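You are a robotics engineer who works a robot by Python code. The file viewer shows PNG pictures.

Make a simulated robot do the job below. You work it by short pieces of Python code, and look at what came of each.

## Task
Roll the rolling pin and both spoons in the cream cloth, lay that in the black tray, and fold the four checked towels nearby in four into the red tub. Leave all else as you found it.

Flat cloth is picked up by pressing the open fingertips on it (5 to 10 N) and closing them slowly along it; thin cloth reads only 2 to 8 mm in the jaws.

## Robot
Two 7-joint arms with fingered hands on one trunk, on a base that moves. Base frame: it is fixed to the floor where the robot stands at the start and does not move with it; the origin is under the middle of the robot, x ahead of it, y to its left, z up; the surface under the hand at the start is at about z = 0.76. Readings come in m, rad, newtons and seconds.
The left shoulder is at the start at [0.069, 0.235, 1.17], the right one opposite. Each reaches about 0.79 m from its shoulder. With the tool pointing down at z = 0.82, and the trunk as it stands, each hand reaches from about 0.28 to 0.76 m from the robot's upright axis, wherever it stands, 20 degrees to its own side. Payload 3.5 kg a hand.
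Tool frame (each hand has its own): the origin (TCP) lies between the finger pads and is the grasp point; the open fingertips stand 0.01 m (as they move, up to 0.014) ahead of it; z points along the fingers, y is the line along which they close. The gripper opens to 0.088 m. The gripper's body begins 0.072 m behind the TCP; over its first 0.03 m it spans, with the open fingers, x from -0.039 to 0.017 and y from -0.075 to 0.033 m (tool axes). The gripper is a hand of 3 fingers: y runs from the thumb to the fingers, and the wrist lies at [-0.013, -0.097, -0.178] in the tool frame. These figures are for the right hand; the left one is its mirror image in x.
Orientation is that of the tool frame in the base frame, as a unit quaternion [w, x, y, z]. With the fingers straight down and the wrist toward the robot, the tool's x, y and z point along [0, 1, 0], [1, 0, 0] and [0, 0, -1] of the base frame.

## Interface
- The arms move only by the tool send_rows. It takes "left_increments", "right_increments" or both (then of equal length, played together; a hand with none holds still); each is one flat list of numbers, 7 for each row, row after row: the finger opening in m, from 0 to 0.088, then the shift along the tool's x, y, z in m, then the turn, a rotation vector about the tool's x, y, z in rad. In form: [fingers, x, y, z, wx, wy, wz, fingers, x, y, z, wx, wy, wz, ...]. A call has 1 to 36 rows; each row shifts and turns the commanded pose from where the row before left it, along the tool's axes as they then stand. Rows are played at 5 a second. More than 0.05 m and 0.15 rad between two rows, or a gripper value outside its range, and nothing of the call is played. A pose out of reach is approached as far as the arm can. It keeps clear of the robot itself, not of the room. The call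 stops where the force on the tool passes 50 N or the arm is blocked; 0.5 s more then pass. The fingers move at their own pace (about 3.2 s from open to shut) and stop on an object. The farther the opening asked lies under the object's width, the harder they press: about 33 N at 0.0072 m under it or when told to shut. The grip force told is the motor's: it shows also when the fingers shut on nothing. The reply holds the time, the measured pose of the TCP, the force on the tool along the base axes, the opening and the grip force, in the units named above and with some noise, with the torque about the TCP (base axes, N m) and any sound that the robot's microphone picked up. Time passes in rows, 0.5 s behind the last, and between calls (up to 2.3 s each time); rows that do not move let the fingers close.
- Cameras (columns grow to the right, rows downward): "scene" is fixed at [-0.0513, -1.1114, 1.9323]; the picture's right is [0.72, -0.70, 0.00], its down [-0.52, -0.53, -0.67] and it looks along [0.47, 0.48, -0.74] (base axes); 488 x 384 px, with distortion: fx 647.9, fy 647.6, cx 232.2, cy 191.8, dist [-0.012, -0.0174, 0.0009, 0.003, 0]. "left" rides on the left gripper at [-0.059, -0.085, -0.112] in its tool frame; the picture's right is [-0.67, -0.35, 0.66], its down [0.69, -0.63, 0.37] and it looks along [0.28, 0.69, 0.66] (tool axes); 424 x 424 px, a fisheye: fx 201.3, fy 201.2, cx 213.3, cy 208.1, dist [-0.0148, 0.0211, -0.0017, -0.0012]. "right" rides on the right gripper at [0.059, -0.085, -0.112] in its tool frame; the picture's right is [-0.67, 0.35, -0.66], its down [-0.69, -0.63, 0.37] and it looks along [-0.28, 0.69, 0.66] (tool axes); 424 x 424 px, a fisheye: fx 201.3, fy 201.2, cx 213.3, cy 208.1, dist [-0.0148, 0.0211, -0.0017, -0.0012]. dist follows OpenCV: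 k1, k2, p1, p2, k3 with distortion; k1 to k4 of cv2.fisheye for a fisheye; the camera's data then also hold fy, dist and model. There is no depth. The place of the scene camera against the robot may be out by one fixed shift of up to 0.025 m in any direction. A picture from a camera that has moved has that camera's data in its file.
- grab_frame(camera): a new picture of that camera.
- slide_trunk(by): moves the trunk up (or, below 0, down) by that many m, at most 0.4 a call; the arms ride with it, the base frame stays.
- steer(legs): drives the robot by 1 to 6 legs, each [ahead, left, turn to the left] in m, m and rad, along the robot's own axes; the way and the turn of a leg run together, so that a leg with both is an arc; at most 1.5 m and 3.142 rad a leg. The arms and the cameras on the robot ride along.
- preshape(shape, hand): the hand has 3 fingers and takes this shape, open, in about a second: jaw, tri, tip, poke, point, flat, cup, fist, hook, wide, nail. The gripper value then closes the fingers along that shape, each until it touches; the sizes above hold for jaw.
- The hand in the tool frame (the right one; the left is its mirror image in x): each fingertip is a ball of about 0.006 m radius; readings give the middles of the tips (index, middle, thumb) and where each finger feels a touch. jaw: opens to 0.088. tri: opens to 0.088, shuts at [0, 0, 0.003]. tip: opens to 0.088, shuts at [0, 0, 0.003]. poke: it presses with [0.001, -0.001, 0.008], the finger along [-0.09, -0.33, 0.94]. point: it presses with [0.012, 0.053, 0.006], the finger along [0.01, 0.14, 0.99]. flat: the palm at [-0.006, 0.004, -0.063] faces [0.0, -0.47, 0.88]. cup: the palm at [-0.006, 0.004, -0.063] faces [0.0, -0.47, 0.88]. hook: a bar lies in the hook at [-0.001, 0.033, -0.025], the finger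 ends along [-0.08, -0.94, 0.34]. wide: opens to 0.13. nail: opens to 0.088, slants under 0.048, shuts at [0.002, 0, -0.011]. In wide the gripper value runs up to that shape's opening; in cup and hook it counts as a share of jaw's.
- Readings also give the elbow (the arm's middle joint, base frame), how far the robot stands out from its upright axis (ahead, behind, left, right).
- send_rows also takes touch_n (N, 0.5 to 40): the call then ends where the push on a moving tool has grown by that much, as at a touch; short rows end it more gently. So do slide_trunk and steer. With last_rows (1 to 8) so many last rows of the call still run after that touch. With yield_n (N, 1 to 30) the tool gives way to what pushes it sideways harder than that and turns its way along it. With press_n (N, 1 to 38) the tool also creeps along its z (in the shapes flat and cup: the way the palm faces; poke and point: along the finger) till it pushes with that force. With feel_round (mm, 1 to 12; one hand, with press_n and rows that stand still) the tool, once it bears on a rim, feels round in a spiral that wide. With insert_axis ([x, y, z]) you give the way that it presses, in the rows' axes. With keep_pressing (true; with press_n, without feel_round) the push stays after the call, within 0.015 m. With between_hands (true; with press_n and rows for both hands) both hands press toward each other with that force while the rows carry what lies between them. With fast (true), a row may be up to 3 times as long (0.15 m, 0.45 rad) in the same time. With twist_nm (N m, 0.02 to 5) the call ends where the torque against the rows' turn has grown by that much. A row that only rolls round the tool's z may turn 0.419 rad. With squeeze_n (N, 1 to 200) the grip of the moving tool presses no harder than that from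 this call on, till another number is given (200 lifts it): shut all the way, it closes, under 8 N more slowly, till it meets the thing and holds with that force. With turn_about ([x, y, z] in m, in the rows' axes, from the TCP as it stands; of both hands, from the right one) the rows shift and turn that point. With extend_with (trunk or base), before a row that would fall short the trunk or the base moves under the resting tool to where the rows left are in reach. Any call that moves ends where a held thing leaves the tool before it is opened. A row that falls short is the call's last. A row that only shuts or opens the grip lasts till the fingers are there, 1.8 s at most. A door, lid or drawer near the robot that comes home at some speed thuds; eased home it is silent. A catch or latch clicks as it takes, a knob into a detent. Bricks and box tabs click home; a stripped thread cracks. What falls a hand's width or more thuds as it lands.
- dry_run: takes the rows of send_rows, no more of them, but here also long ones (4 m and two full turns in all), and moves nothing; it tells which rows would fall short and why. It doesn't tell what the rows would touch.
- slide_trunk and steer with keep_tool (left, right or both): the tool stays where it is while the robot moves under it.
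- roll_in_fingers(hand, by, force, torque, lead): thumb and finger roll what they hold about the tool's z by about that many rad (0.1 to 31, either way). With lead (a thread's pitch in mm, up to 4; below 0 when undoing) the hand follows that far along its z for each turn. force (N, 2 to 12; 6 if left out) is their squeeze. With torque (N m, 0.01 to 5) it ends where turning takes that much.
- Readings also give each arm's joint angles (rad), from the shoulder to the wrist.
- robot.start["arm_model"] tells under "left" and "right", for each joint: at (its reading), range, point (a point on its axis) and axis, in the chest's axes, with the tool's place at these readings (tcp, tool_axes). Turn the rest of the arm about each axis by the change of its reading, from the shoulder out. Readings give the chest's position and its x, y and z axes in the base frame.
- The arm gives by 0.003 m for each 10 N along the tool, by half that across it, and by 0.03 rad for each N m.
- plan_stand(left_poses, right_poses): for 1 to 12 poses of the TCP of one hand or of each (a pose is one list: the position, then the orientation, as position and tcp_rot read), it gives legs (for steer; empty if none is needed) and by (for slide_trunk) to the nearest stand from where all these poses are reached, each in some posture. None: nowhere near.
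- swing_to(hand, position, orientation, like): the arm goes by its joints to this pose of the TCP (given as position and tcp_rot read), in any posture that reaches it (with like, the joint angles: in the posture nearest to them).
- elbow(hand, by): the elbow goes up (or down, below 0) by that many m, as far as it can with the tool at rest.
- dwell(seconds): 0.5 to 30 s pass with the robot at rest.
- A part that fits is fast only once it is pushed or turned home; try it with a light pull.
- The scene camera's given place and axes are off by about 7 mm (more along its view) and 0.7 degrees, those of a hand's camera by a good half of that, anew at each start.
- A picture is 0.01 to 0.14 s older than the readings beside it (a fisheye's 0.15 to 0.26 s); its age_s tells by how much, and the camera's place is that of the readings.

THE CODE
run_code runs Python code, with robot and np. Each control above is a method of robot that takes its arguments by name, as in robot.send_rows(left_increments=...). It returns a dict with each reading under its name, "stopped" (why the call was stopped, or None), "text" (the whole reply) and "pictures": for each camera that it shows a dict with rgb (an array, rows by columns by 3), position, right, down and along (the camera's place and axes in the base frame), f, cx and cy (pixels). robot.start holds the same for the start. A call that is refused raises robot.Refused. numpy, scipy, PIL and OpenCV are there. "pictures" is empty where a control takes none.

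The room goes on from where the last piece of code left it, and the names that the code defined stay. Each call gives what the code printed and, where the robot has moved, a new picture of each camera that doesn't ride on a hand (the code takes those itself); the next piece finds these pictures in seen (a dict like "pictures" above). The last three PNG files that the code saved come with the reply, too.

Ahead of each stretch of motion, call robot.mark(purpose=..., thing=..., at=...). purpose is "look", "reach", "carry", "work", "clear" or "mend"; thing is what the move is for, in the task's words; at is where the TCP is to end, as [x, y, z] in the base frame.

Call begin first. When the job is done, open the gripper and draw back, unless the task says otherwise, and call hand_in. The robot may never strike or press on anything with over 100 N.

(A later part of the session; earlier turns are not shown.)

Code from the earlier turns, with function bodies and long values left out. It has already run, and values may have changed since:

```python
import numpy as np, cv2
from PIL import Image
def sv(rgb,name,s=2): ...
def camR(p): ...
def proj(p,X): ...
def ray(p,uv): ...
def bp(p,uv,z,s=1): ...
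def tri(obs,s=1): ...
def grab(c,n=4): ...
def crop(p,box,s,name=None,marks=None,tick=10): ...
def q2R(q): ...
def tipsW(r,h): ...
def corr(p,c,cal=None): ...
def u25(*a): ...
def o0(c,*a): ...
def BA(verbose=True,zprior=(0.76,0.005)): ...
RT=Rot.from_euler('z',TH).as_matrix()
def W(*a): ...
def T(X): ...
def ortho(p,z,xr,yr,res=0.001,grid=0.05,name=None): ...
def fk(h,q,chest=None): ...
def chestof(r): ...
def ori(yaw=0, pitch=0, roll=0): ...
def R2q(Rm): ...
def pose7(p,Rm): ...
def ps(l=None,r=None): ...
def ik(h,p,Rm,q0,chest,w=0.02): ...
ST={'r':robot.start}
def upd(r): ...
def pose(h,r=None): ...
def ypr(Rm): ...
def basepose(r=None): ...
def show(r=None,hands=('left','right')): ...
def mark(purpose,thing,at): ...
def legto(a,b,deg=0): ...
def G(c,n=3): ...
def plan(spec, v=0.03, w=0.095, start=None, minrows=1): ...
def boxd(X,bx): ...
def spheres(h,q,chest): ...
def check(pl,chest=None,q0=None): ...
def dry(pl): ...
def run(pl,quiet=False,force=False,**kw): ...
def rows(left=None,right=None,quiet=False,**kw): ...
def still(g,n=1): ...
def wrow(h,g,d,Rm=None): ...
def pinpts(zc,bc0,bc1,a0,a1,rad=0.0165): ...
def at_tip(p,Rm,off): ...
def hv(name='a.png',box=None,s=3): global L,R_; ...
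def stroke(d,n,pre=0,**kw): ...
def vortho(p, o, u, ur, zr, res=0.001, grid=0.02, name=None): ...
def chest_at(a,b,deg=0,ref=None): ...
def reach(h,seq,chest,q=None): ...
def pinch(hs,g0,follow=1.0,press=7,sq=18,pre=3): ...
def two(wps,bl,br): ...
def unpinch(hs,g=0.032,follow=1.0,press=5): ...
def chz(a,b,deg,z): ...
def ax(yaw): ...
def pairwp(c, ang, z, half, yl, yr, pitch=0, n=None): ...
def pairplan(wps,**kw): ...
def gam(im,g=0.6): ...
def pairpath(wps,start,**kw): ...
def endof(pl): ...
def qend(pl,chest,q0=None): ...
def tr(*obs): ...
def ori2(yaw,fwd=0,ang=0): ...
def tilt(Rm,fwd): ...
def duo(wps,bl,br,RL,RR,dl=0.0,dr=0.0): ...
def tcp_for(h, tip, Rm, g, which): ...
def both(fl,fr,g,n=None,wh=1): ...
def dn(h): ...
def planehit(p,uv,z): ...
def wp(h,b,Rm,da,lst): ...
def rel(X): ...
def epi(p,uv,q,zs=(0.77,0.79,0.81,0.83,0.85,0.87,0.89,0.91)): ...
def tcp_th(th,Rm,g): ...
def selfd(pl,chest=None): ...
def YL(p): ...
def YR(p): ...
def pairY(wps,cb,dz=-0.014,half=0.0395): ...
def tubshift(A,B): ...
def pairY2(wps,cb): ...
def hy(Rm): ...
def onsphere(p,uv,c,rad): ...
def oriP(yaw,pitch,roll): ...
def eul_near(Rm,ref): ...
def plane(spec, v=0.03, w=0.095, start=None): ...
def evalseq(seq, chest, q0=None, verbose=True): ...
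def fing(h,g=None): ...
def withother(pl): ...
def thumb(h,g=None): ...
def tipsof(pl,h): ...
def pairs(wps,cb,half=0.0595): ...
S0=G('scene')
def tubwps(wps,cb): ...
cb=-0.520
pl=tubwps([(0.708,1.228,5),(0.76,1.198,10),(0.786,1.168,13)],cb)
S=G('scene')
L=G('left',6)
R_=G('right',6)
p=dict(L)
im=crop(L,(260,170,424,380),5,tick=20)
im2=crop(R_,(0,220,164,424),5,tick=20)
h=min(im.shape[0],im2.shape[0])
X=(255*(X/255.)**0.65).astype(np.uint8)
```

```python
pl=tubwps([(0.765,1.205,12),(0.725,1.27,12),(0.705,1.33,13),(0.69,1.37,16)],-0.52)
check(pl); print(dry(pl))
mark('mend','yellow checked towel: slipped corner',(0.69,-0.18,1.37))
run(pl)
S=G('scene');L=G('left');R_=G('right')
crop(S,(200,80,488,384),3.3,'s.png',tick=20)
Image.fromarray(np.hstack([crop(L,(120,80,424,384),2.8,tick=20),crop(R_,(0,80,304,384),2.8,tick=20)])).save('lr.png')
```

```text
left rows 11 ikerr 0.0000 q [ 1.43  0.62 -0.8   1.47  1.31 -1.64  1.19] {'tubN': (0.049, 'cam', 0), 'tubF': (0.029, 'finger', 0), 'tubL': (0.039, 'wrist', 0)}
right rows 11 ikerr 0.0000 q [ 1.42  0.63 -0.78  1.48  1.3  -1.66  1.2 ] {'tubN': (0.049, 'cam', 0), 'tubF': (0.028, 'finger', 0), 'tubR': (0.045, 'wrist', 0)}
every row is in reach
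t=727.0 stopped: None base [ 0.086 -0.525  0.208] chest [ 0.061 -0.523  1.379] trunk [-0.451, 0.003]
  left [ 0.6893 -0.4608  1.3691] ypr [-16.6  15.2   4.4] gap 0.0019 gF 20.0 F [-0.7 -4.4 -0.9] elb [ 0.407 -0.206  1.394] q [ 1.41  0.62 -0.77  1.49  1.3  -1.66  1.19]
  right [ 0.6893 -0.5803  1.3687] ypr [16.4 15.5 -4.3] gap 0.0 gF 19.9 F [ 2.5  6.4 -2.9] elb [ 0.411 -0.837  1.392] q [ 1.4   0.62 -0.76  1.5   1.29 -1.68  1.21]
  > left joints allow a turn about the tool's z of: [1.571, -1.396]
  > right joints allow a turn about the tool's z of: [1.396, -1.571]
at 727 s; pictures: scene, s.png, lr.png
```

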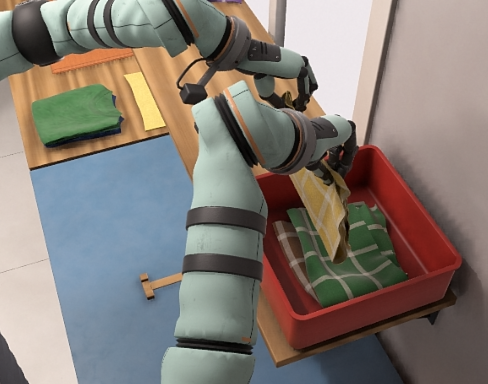

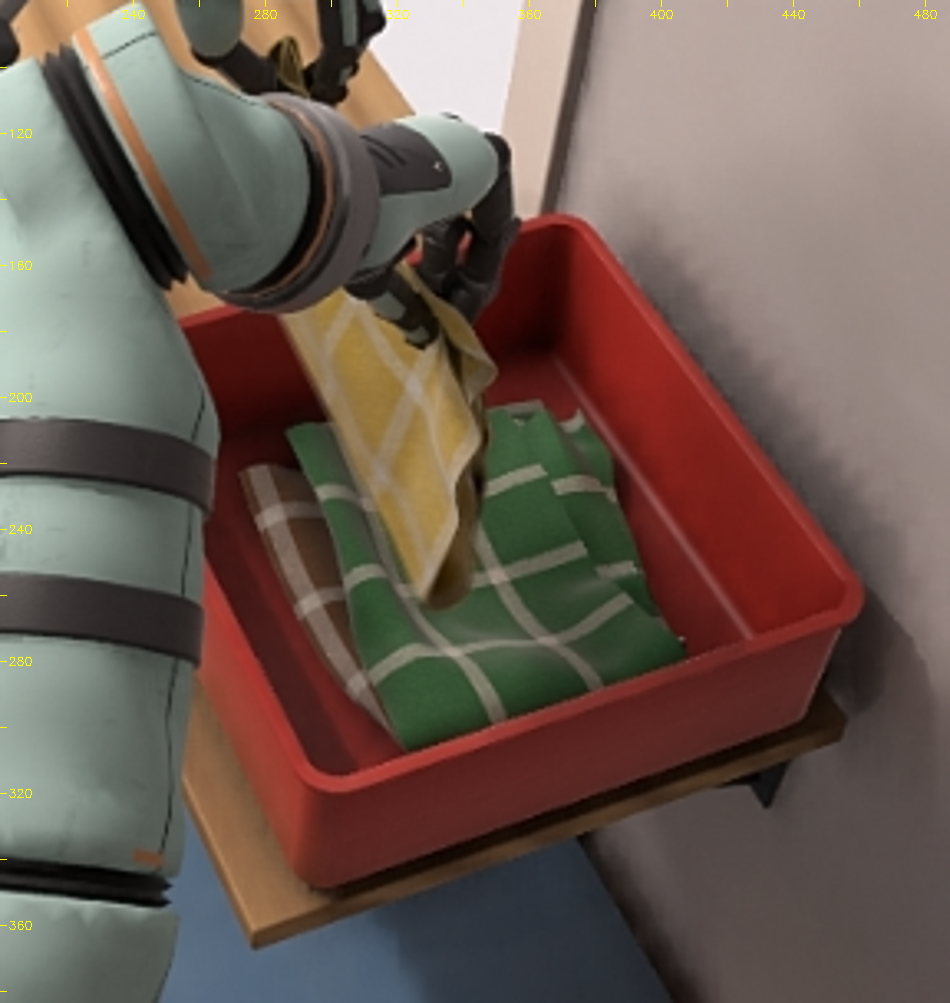

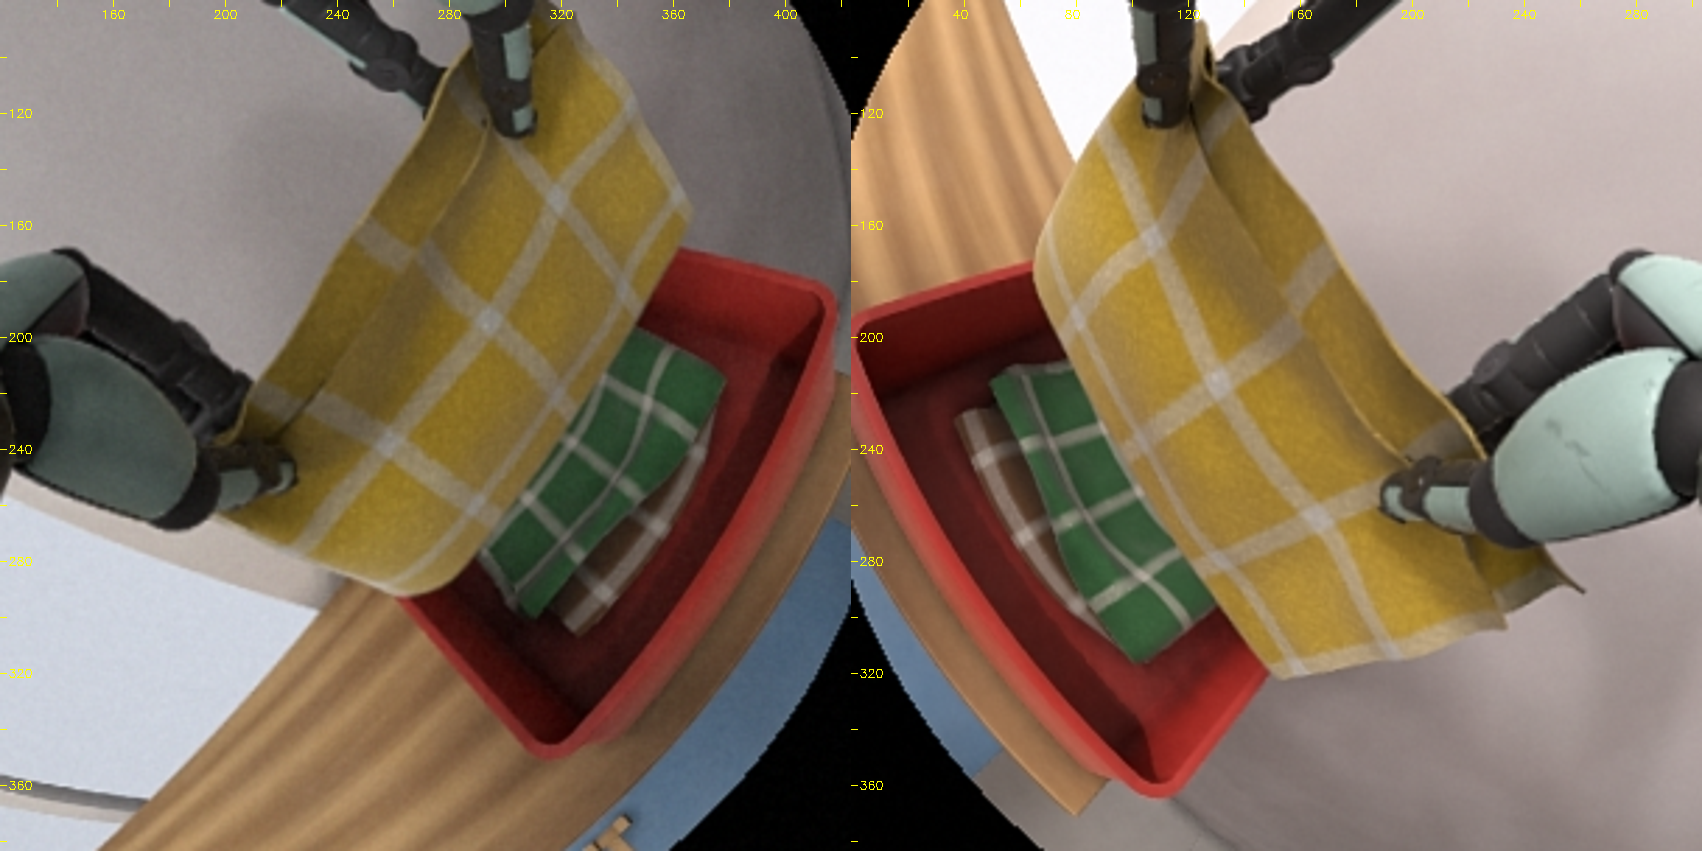

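```python
r=upd(robot.steer(legs=[legto(0.083,-0.185,0)])); show(r)
cb=-0.18
pl=tubwps([(0.70,1.31,12),(0.71,1.255,8)],cb)
check(pl)
run(pl)
S=G('scene');L=G('left');R_=G('right')
crop(S,(100,0,360,220),4,'s.png',tick=20)
Image.fromarray(np.hstack([crop(L,(120,80,424,384),2.8,tick=20),crop(R_,(0,80,304,384),2.8,tick=20)])).save('lr.png')
```

```text
t=730.9 stopped: None base [ 0.086 -0.184 -0.136] chest [ 0.059 -0.189  1.379] trunk [-0.454, 0.001]
  left [ 0.688  -0.1319  1.3694] ypr [-17.1  15.3   4.7] gap 0.0019 gF 20.1 F [ 0.1 -3.1 -0.6] elb [0.408 0.13  1.394] q [ 1.41  0.62 -0.77  1.49  1.3  -1.66  1.19]
  right [ 0.6869 -0.2514  1.3684] ypr [15.9 15.5 -4.1] gap 0.0 gF 20.2 F [2.2 5.1 0.8] elb [ 0.405 -0.501  1.392] q [ 1.4   0.62 -0.76  1.5   1.29 -1.68  1.21]
left rows 6 ikerr 0.0000 q [ 1.27  0.55 -0.83  1.33  1.22 -1.48  1.06] {}
right rows 6 ikerr 0.0000 q [ 1.29  0.5  -0.83  1.3   1.2  -1.49  1.06] {}
t=732.8 stopped: None base [ 0.086 -0.184 -0.136] chest [ 0.06  -0.184  1.379] trunk [-0.454, 0.001]
  left [ 0.7099 -0.1161  1.2545] ypr [-16.1   7.6   2.2] gap 0.0019 gF 19.7 F [ 0.  -1.7  0. ] elb [0.404 0.126 1.342] q [ 1.26  0.56 -0.82  1.35  1.22 -1.5   1.07]
  right [ 0.7102 -0.2344  1.2548] ypr [16.   7.6 -2.4] gap 0.0 gF 20.0 F [0.5 2.3 0.6] elb [ 0.406 -0.478  1.344] q [ 1.29  0.5  -0.83  1.31  1.2  -1.5   1.08]
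  > left joints allow a turn about the tool's z of: [1.222, -1.222]
  > right joints allow a turn about the tool's z of: [1.222, -1.222]
at 733 s; pictures: scene, s.png, lr.png
```

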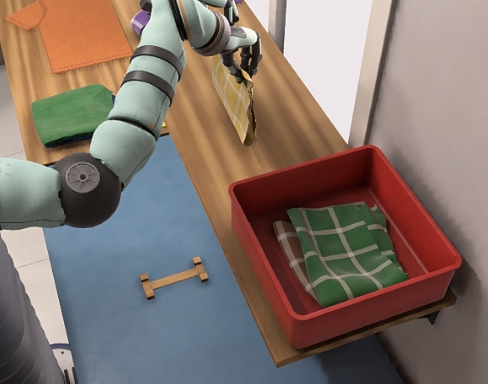

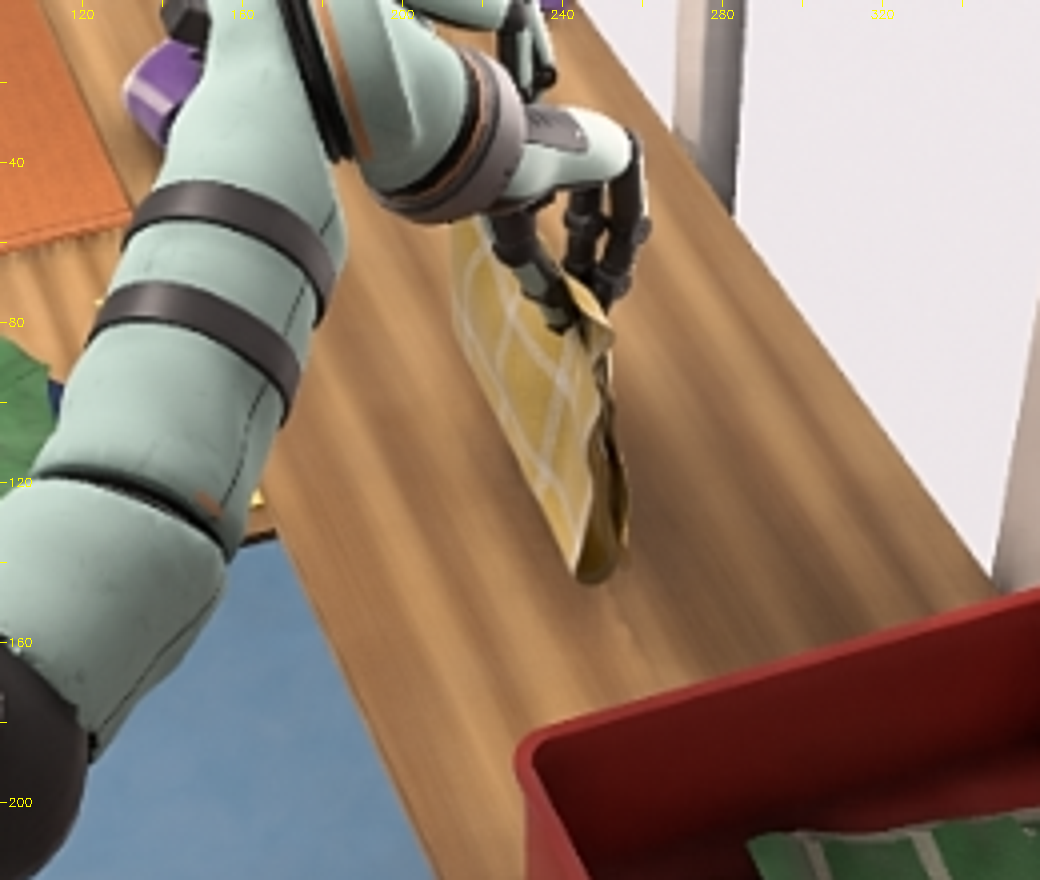

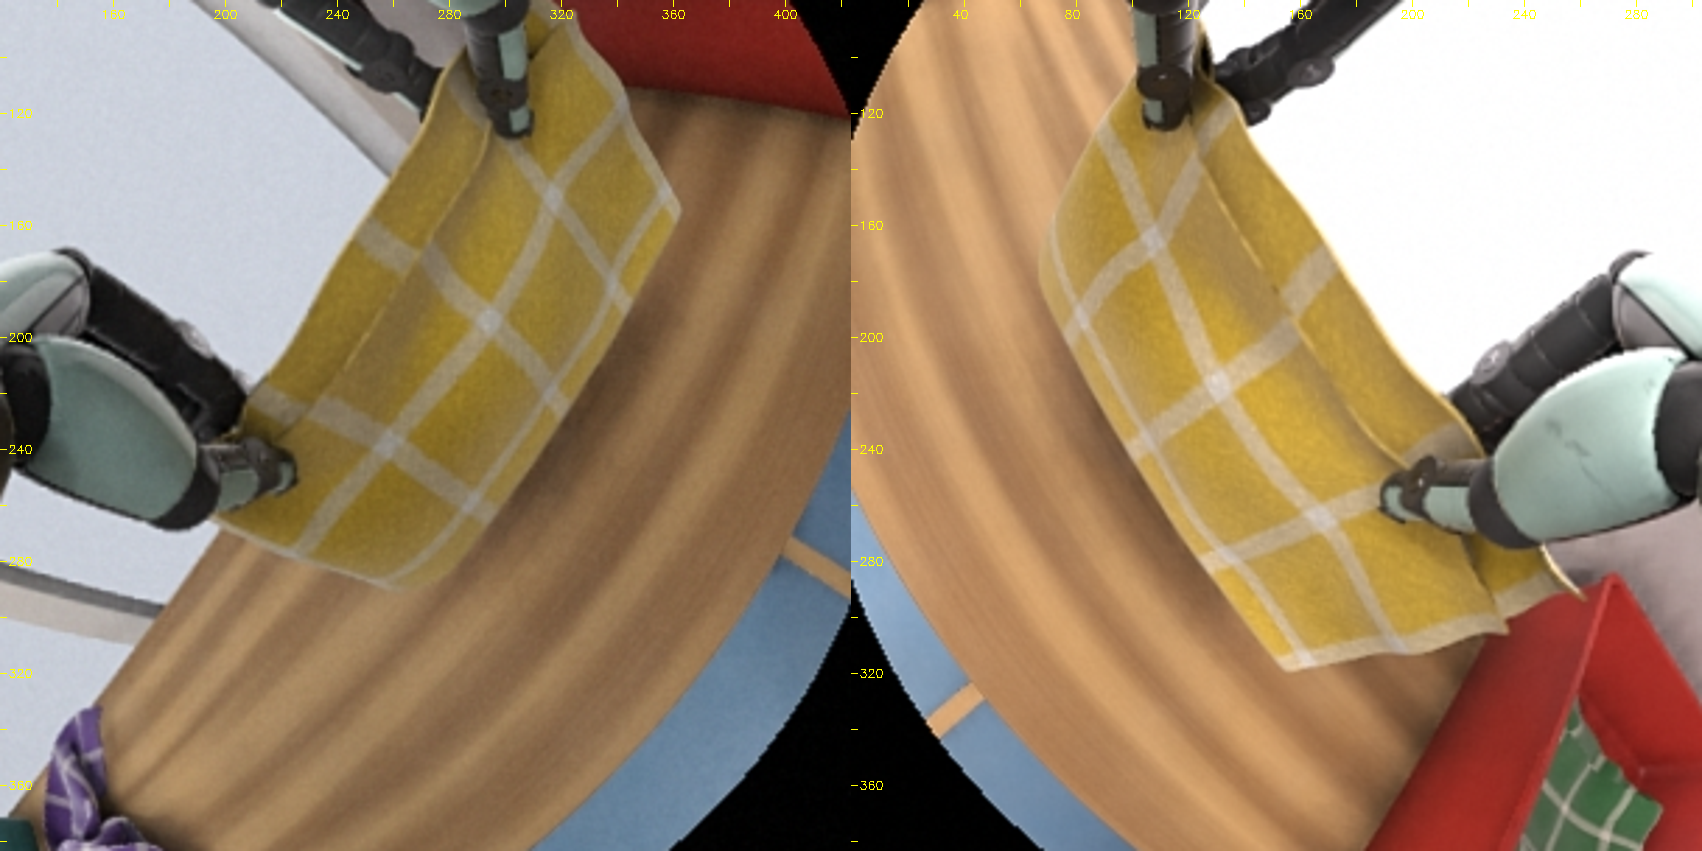

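```python
cb=-0.177
pl=tubwps([(0.695,1.215,13),(0.648,1.172,26),(0.606,1.137,39),(0.586,1.118,45)],cb)
check(pl); selfd(pl)
run(pl)
S=G('scene');L=G('left');R_=G('right')
crop(S,(130,30,300,190),6,'s.png',tick=20)
Image.fromarray(np.hstack([crop(L,(120,80,424,384),2.8,tick=20),crop(R_,(0,80,304,384),2.8,tick=20)])).save('lr.png')
ortho(S,1.108,(0.54,0.8),(-0.34,-0.04),0.0004,grid=0.025,name='o.png')
```

```text
left rows 9 ikerr 0.0000 q [ 0.63  0.61 -1.09  1.95 -0.16 -1.34  1.61] {}
right rows 9 ikerr 0.0000 q [ 0.66  0.58 -1.11  1.93 -0.16 -1.35  1.63] {}
[(0.007, 'cam', 'cam', 0), (0.008, 'cam', 'cam', 2), (0.008, 'cam', 'cam', 6)] (0.008, 'cam', 'cam', 8)
t=735.8 stopped: None base [ 0.086 -0.184 -0.136] chest [ 0.057 -0.184  1.38 ] trunk [-0.454, 0.001]
  left [ 0.585  -0.1178  1.1182] ypr [-21.9  43.   15.3] gap 0.0019 gF 19.8 F [-0.1 -0.5  2. ] elb [0.29  0.189 1.183] q [ 0.62  0.61 -1.08  1.96 -0.17 -1.33  1.6 ]
  right [ 0.5844 -0.2372  1.119 ] ypr [ 22.   43.  -15.4] gap 0.0 gF 20.0 F [0.7 3.7 0.2] elb [ 0.296 -0.546  1.183] q [ 0.65  0.58 -1.1   1.93 -0.16 -1.35  1.61]
  > left joints allow a turn about the tool's z of: [3.316, -1.047]
  > right joints allow a turn about the tool's z of: [1.047, -3.142]
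at 736 s; pictures: scene, s.png, lr.png, o.png
```

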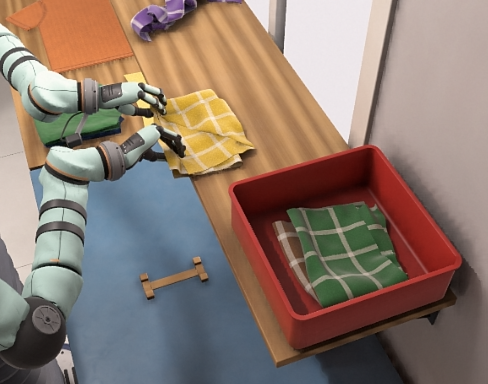

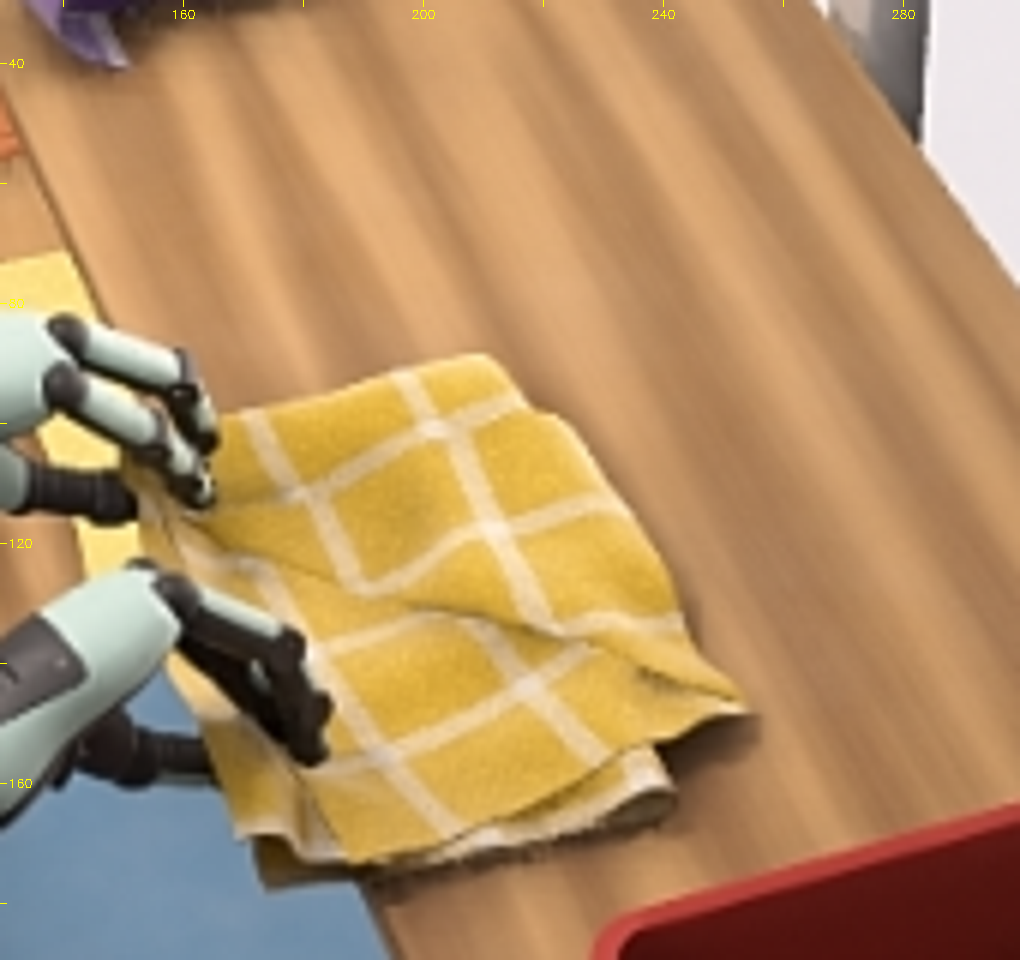

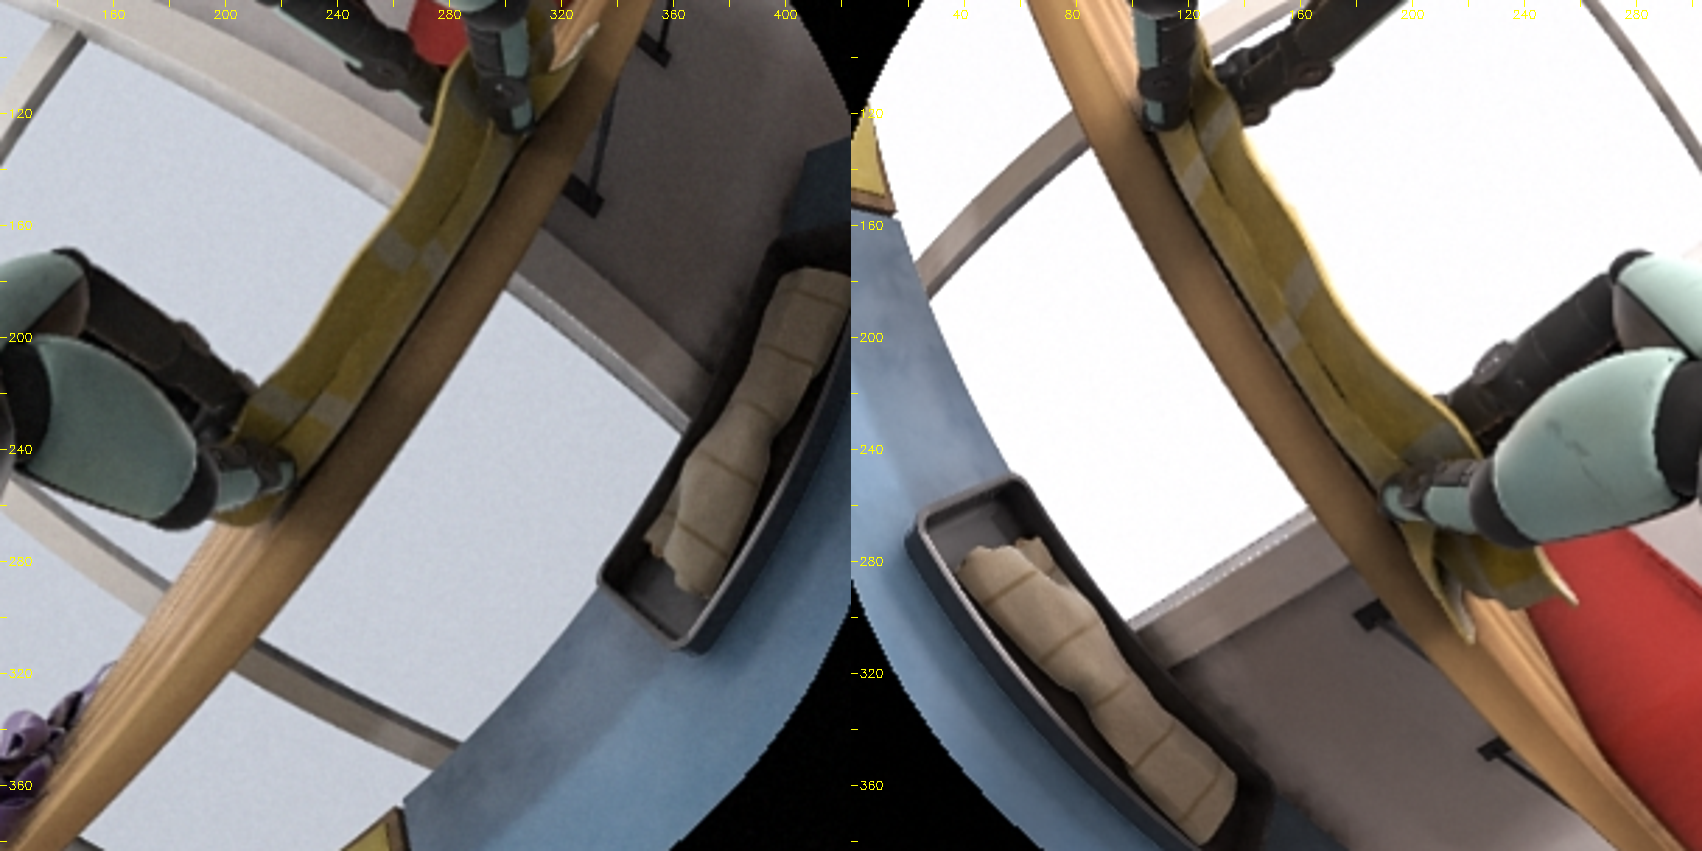

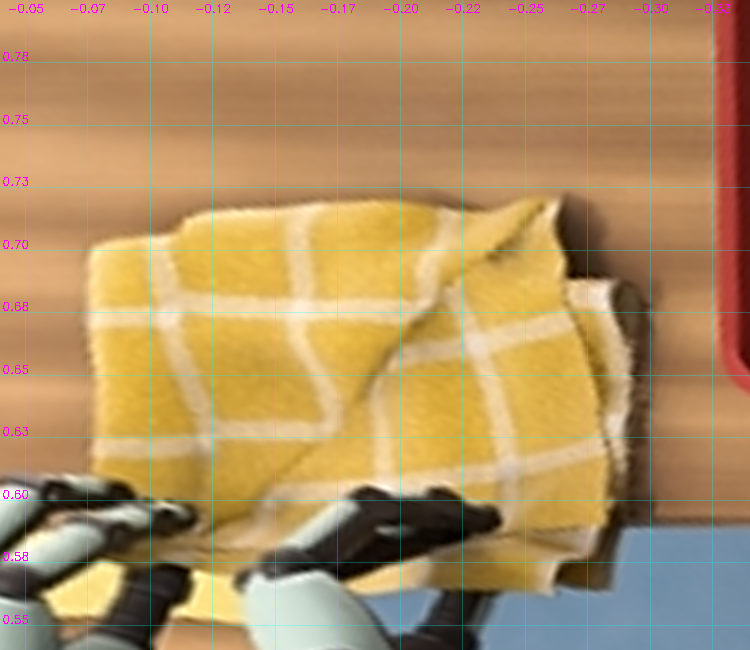

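```python
Rr0=pose('right')[1]; t0=thumb('right',0); print(t0)
RF=ori(50,-6,8)
pl=plan({'right':[(tcp_for('right',t0+[-0.015,-0.004,-0.010],Rr0,0.022,-1),Rr0,0.022,4),(tcp_for('right',t0+[-0.042,-0.012,-0.010],Rr0,0.038,-1),Rr0,0.038,3),((0.57,-0.255,1.175),ori(30,28,-8),0.036),((0.66,-0.20,1.19),ori(44,6,2),0.034),((0.708,-0.135,1.16),RF,0.032)]},v=0.028,w=0.11)
check(pl); selfd(withother(pl)); print(dry(pl))
pl_=plan({'right':[((0.712,-0.125,1.118),RF,0.032)]},start=endof(pl)); 
ev=evalseq([{'left':pose('left'),'right':((0.712,-0.125,1.118),RF)},{'left':pose('left'),'right':((0.68,-0.17,1.19),RF)},{'left':pose('left'),'right':((0.62,-0.24,1.15),ori(40,15,0))}],chestof(ST['r']))
```

```text
[ 0.5823 -0.2389  1.1127]
right rows 18 ikerr 0.0100 q [ 1.52  0.03 -0.96  0.19  1.93 -1.22 -0.16] {}
[(0.008, 'cam', 'cam', 0), (0.009, 'cam', 'cam', 2), (0.01, 'cam', 'cam', 4)] (0.083, 'finger', 'cam', 18)
right hand would fall short: row 18 (row 18: the arm is stretched; short by 0.015 m and 0.035 rad; the last pose is in reach with the trunk moved by -0.2 m; with extend_with the robot looks for a place from which the rows are in reach)
err [0.    0.    0.017 0.077] (0.04, 'finger', 'cam') (0.303, 'left', 'wrist') (0.04, 'right', 'finger', 'shelf') 
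     qL [ 0.62  0.61 -1.08  1.94 -0.17 -1.32  1.6 ] qR [ 1.42 -0.06 -0.32  0.19  1.24 -1.17 -0.21]
err [0. 0. 0. 0.] (0.105, 'finger', 'finger') (0.303, 'left', 'wrist') (0.06, 'left', 'finger', 'shelf') 
     qL [ 0.62  0.61 -1.08  1.94 -0.17 -1.32  1.6 ] qR [ 1.28  0.1  -0.33  0.71  1.37 -1.65  0.18]
err [0. 0. 0. 0.] (0.078, 'finger', 'finger') (0.303, 'left', 'wrist') (0.06, 'left', 'finger', 'shelf') 
     qL [ 0.62  0.61 -1.08  1.94 -0.17 -1.32  1.6 ] qR [ 0.62  0.23 -0.27  1.69  1.03 -1.5   0.32]
at 736 s; pictures: scene
```

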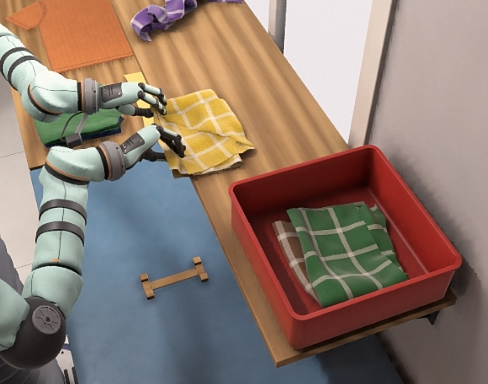

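```python
ch=chestof(ST['r']); out=[]
for y in (20,30,40,50,60):
    for p in (0,5,10,15):
        for ro in (-10,0,8):
            e=evalseq([{'left':pose('left'),'right':((0.711,-0.126,1.116),ori(y,p,ro))}],ch,verbose=False)[0]
            q,_,_=ik('right',W((0.711,-0.126,1.116)),RT@ori(y,p,ro),np.array(ST['r']['right_joint angles']),ch)
            if e[0]<0.001 and e[1]>0.008: out.append((y,p,ro,e[1],round(q[3],2)))
print(out)
```

```text
[(20, 0, -10, np.float64(0.029), np.float64(0.55)), (20, 0, 0, np.float64(0.03), np.float64(0.61)), (20, 0, 8, np.float64(0.032), np.float64(0.63)), (20, 5, -10, np.float64(0.019), np.float64(0.74)), (20, 5, 0, np.float64(0.019), np.float64(0.79)), (20, 5, 8, np.float64(0.021), np.float64(0.8)), (20, 10, 0, np.float64(0.009), np.float64(0.91)), (20, 10, 8, np.float64(0.01), np.float64(0.91)), (30, 0, -10, np.float64(0.016), np.float64(0.62)), (30, 0, 0, np.float64(0.022), np.float64(0.58)), (30, 0, 8, np.float64(0.031), np.float64(0.51)), (30, 5, 0, np.float64(0.012), np.float64(0.76)), (30, 5, 8, np.float64(0.021), np.float64(0.71)), (30, 10, 8, np.float64(0.011), np.float64(0.84)), (40, 0, 0, np.float64(0.021), np.float64(0.47)), (40, 5, 0, np.float64(0.013), np.float64(0.68)), (40, 5, 8, np.float64(0.026), np.float64(0.54)), (40, 10, 8, np.float64(0.02), np.float64(0.7)), (40, 15, 8, np.float64(0.015), np.float64(0.81)), (50, 5, 0, np.float64(0.021), np.float64(0.53)), (50, 10, 0, np.float64(0.018), np.float64(0.68)), (50, 10, 8, np.float64(0.033), np.float64(0.44)), (50, 15, 0, np.float64(0.016), np.float64(0.79)), (50, 15, 8, np.float64(0.031), np.float64(0.6)), (60, 0, -10, np.float64(0.018), np.float64(0.46)), (60, 5, -10, np.float64(0.016), np.float64(0.64)), (60, 10, -10, np.float64(0.016), np.float64(0.75)), (60, 10, 0, np.float64(0.034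), np.float64(0.43)), (60, 15, -10, np.float64(0.017), np.float64(0.83)), (60, 15, 0, np.float64(0.034), np.float64(0.57))]
at 736 s; pictures: none, as the robot has not moved
```

```python
RF=ori(30,3,5)
pl=plan({'right':[(tcp_for('right',t0+[-0.015,-0.004,-0.010],Rr0,0.022,-1),Rr0,0.022,4),(tcp_for('right',t0+[-0.042,-0.012,-0.010],Rr0,0.038,-1),Rr0,0.038,3),((0.57,-0.26,1.175),ori(26,28,-8),0.036),((0.665,-0.21,1.185),ori(30,8,2),0.034),((0.708,-0.14,1.155),RF,0.032)]},v=0.028,w=0.11)
check(pl); selfd(withother(pl))
mark('mend','yellow checked towel: slipped corner',(0.71,-0.125,1.12))
run(pl)
S=G('scene');L=G('left');R_=G('right',5)
crop(S,(130,30,300,190),6,'s.png',tick=20)
crop(R_,(40,160,280,400),4.2,'r.png',tick=10)
Image.fromarray(np.hstack([ortho(p,1.112,(0.56,0.76),(-0.31,-0.05),0.0004,grid=0.025) for p in (S,R_)])).save('o.png')
```

```text
right rows 17 ikerr 0.0000 q [ 1.3   0.23 -0.93  0.84  1.32 -1.09  0.59] {}
[(0.008, 'cam', 'cam', 0), (0.009, 'cam', 'cam', 2), (0.01, 'cam', 'cam', 4)] (0.066, 'finger', 'cam', 16)
t=740.5 stopped: None base [ 0.086 -0.184 -0.136] chest [ 0.059 -0.183  1.38 ] trunk [-0.454, 0.001]
  right [ 0.709  -0.1384  1.1552] ypr [30.3  3.   5.3] gap 0.0321 gF 0.1 F [ 1.2  0.9 -0.5] elb [ 0.409 -0.402  1.33 ] q [ 1.33  0.26 -1.02  0.86  1.38 -1.06  0.62]
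  > right joints allow a turn about the tool's z of: [1.047, -0.524]
at 741 s; pictures: scene, s.png, r.png, o.png
```

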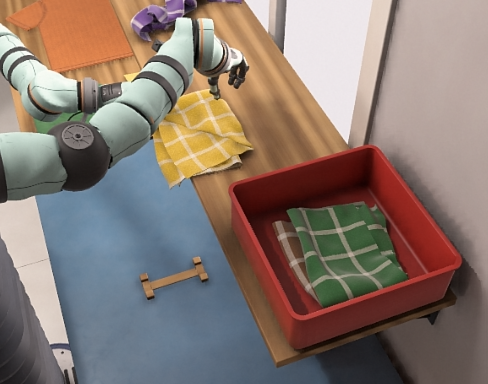

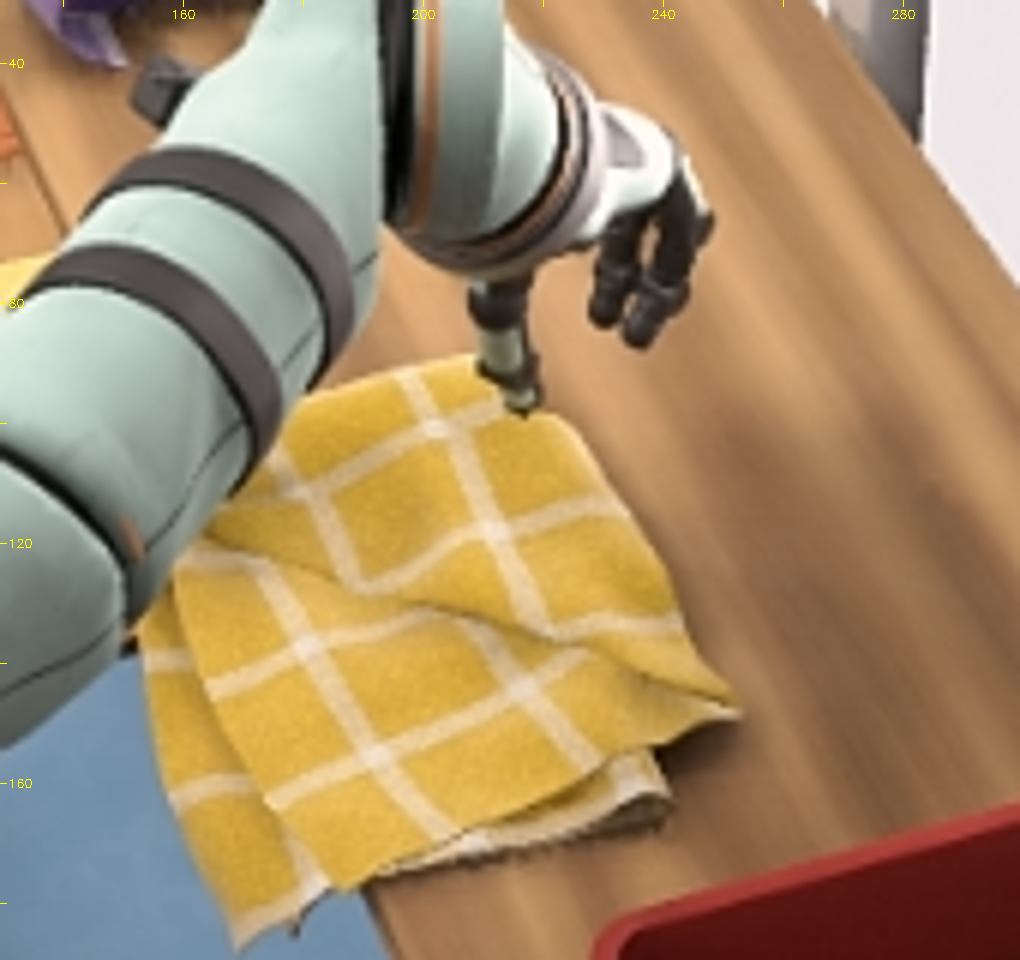

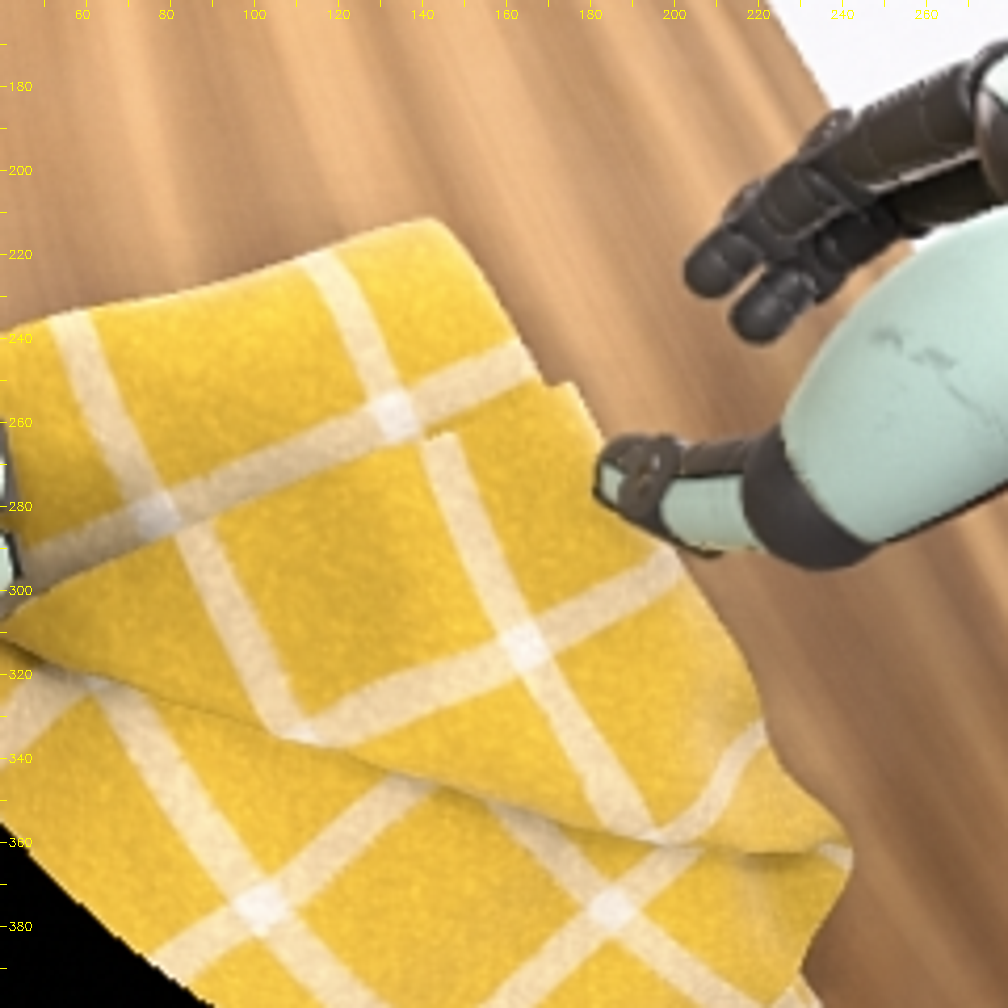

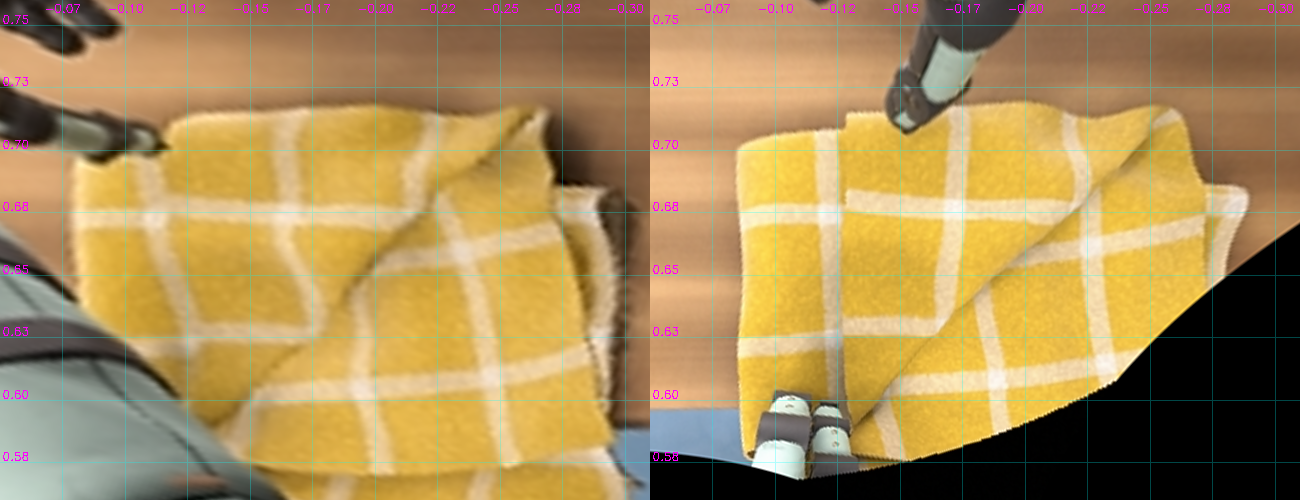

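```python
crop(S,(195,80,255,140),15,'s.png',tick=10)
for a,b in [((175.5,250.5),(221.5,98.5)),((164,313),(211.3,118)),((133,258),(201.5,101)),((142,211.5),(210,88.5)),((76.5,280.5),(179,112)),((200,293),(231.5,113)),((112,334),(189.5,128)),((101,376),(180.5,137.5)),((183.5,376),(217,144.3))]:
    tr((R_,a),(S,b))
```

```text
[ 0.7065 -0.1299  1.1229] [array([-0.6,  0.6]), array([ 0.3, -0.2])]
[ 0.6726 -0.17    1.1176] [array([-1.2,  0.7]), array([ 0.5, -0.3])]
[ 0.6692 -0.1226  1.1219] [array([-1. ,  0.6]), array([ 0.4, -0.2])]
[ 0.6976 -0.0866  1.1162] [array([0. , 0.1]), array([0., 0.])]
[ 0.6243 -0.1211  1.1066] [array([-1.3,  0.3]), array([ 0.6, -0. ])]
[ 0.7111 -0.1718  1.1191] [array([-0.3,  0.3]), array([ 0.2, -0.1])]
[ 0.6308 -0.1671  1.1031] [array([-1.8,  0.6]), array([ 0.8, -0.2])]
[ 0.6062 -0.19    1.1068] [array([-1.5,  0.5]), array([ 0.7, -0. ])]
[ 0.6621 -0.2287  1.1056] [array([-0.1,  0.1]), array([0.1, 0. ])]
at 741 s; pictures: s.png
```

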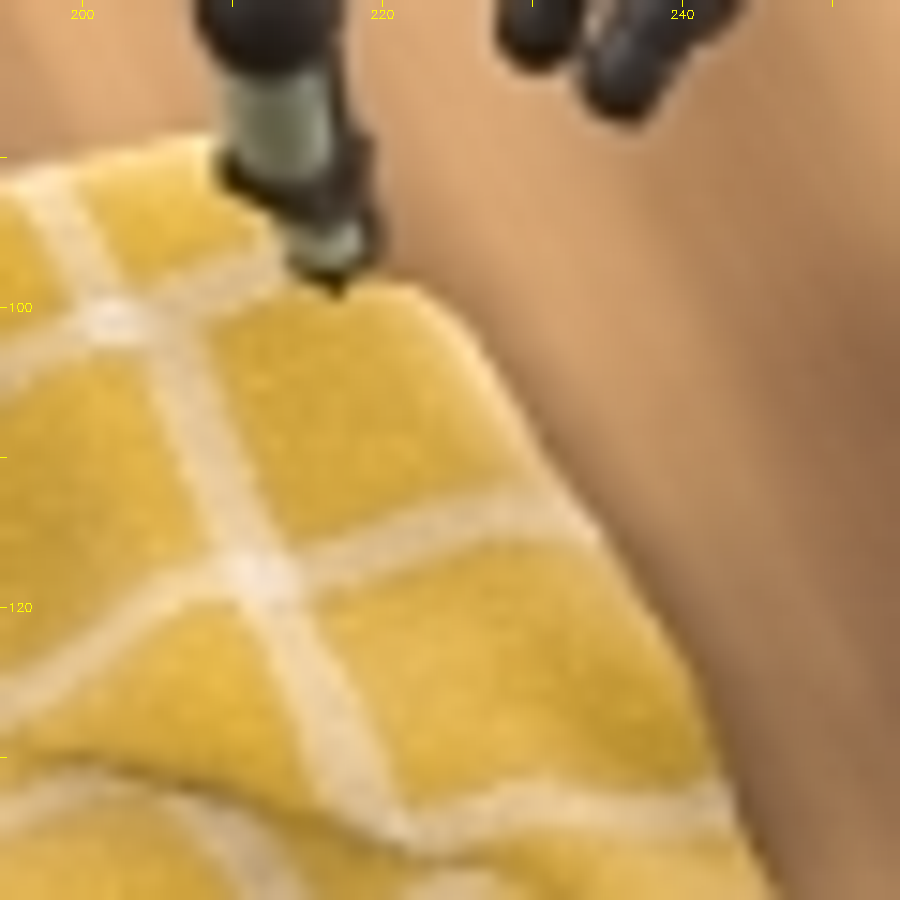

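```python
RF=ori(28,6,4); g=0.032
pl=plan({'right':[(tcp_for('right',(0.688,-0.152,1.13),RF,g,-1),RF,g,2),(tcp_for('right',(0.688,-0.152,1.111),RF,g,-1),RF,g,3)]},v=0.02)
check(pl); selfd(withother(pl))
run(pl)
print(thumb('right'),fing('right'))
S=G('scene',5);R_=G('right',5)
crop(S,(190,75,260,145),14,'s.png',tick=10)
crop(R_,(120,190,260,330),7,'r.png',tick=10)
```

```text
right rows 5 ikerr 0.0000 q [ 1.25  0.26 -1.06  0.91  1.21 -0.94  0.7 ] {'shelf': (0.042, 'finger', 5)}
[(0.019, 'finger', 'cam', 4), (0.033, 'finger', 'cam', 2), (0.06, 'finger', 'cam', 0)] (0.019, 'finger', 'cam', 4)
t=742.1 stopped: None base [ 0.086 -0.184 -0.136] chest [ 0.058 -0.183  1.38 ] trunk [-0.454, 0.001]
  right [ 0.7068 -0.1427  1.116 ] ypr [28.2  5.9  3.8] gap 0.0319 gF 0.0 F [2.2 0.7 2. ] elb [ 0.403 -0.411  1.306] q [ 1.25  0.26 -1.07  0.92  1.21 -0.94  0.71]
  > right joints allow a turn about the tool's z of: [1.047, -0.524]
[ 0.6875 -0.1529  1.1107] [ 0.7274 -0.1337  1.1152]
at 742 s; pictures: scene, s.png, r.png
```

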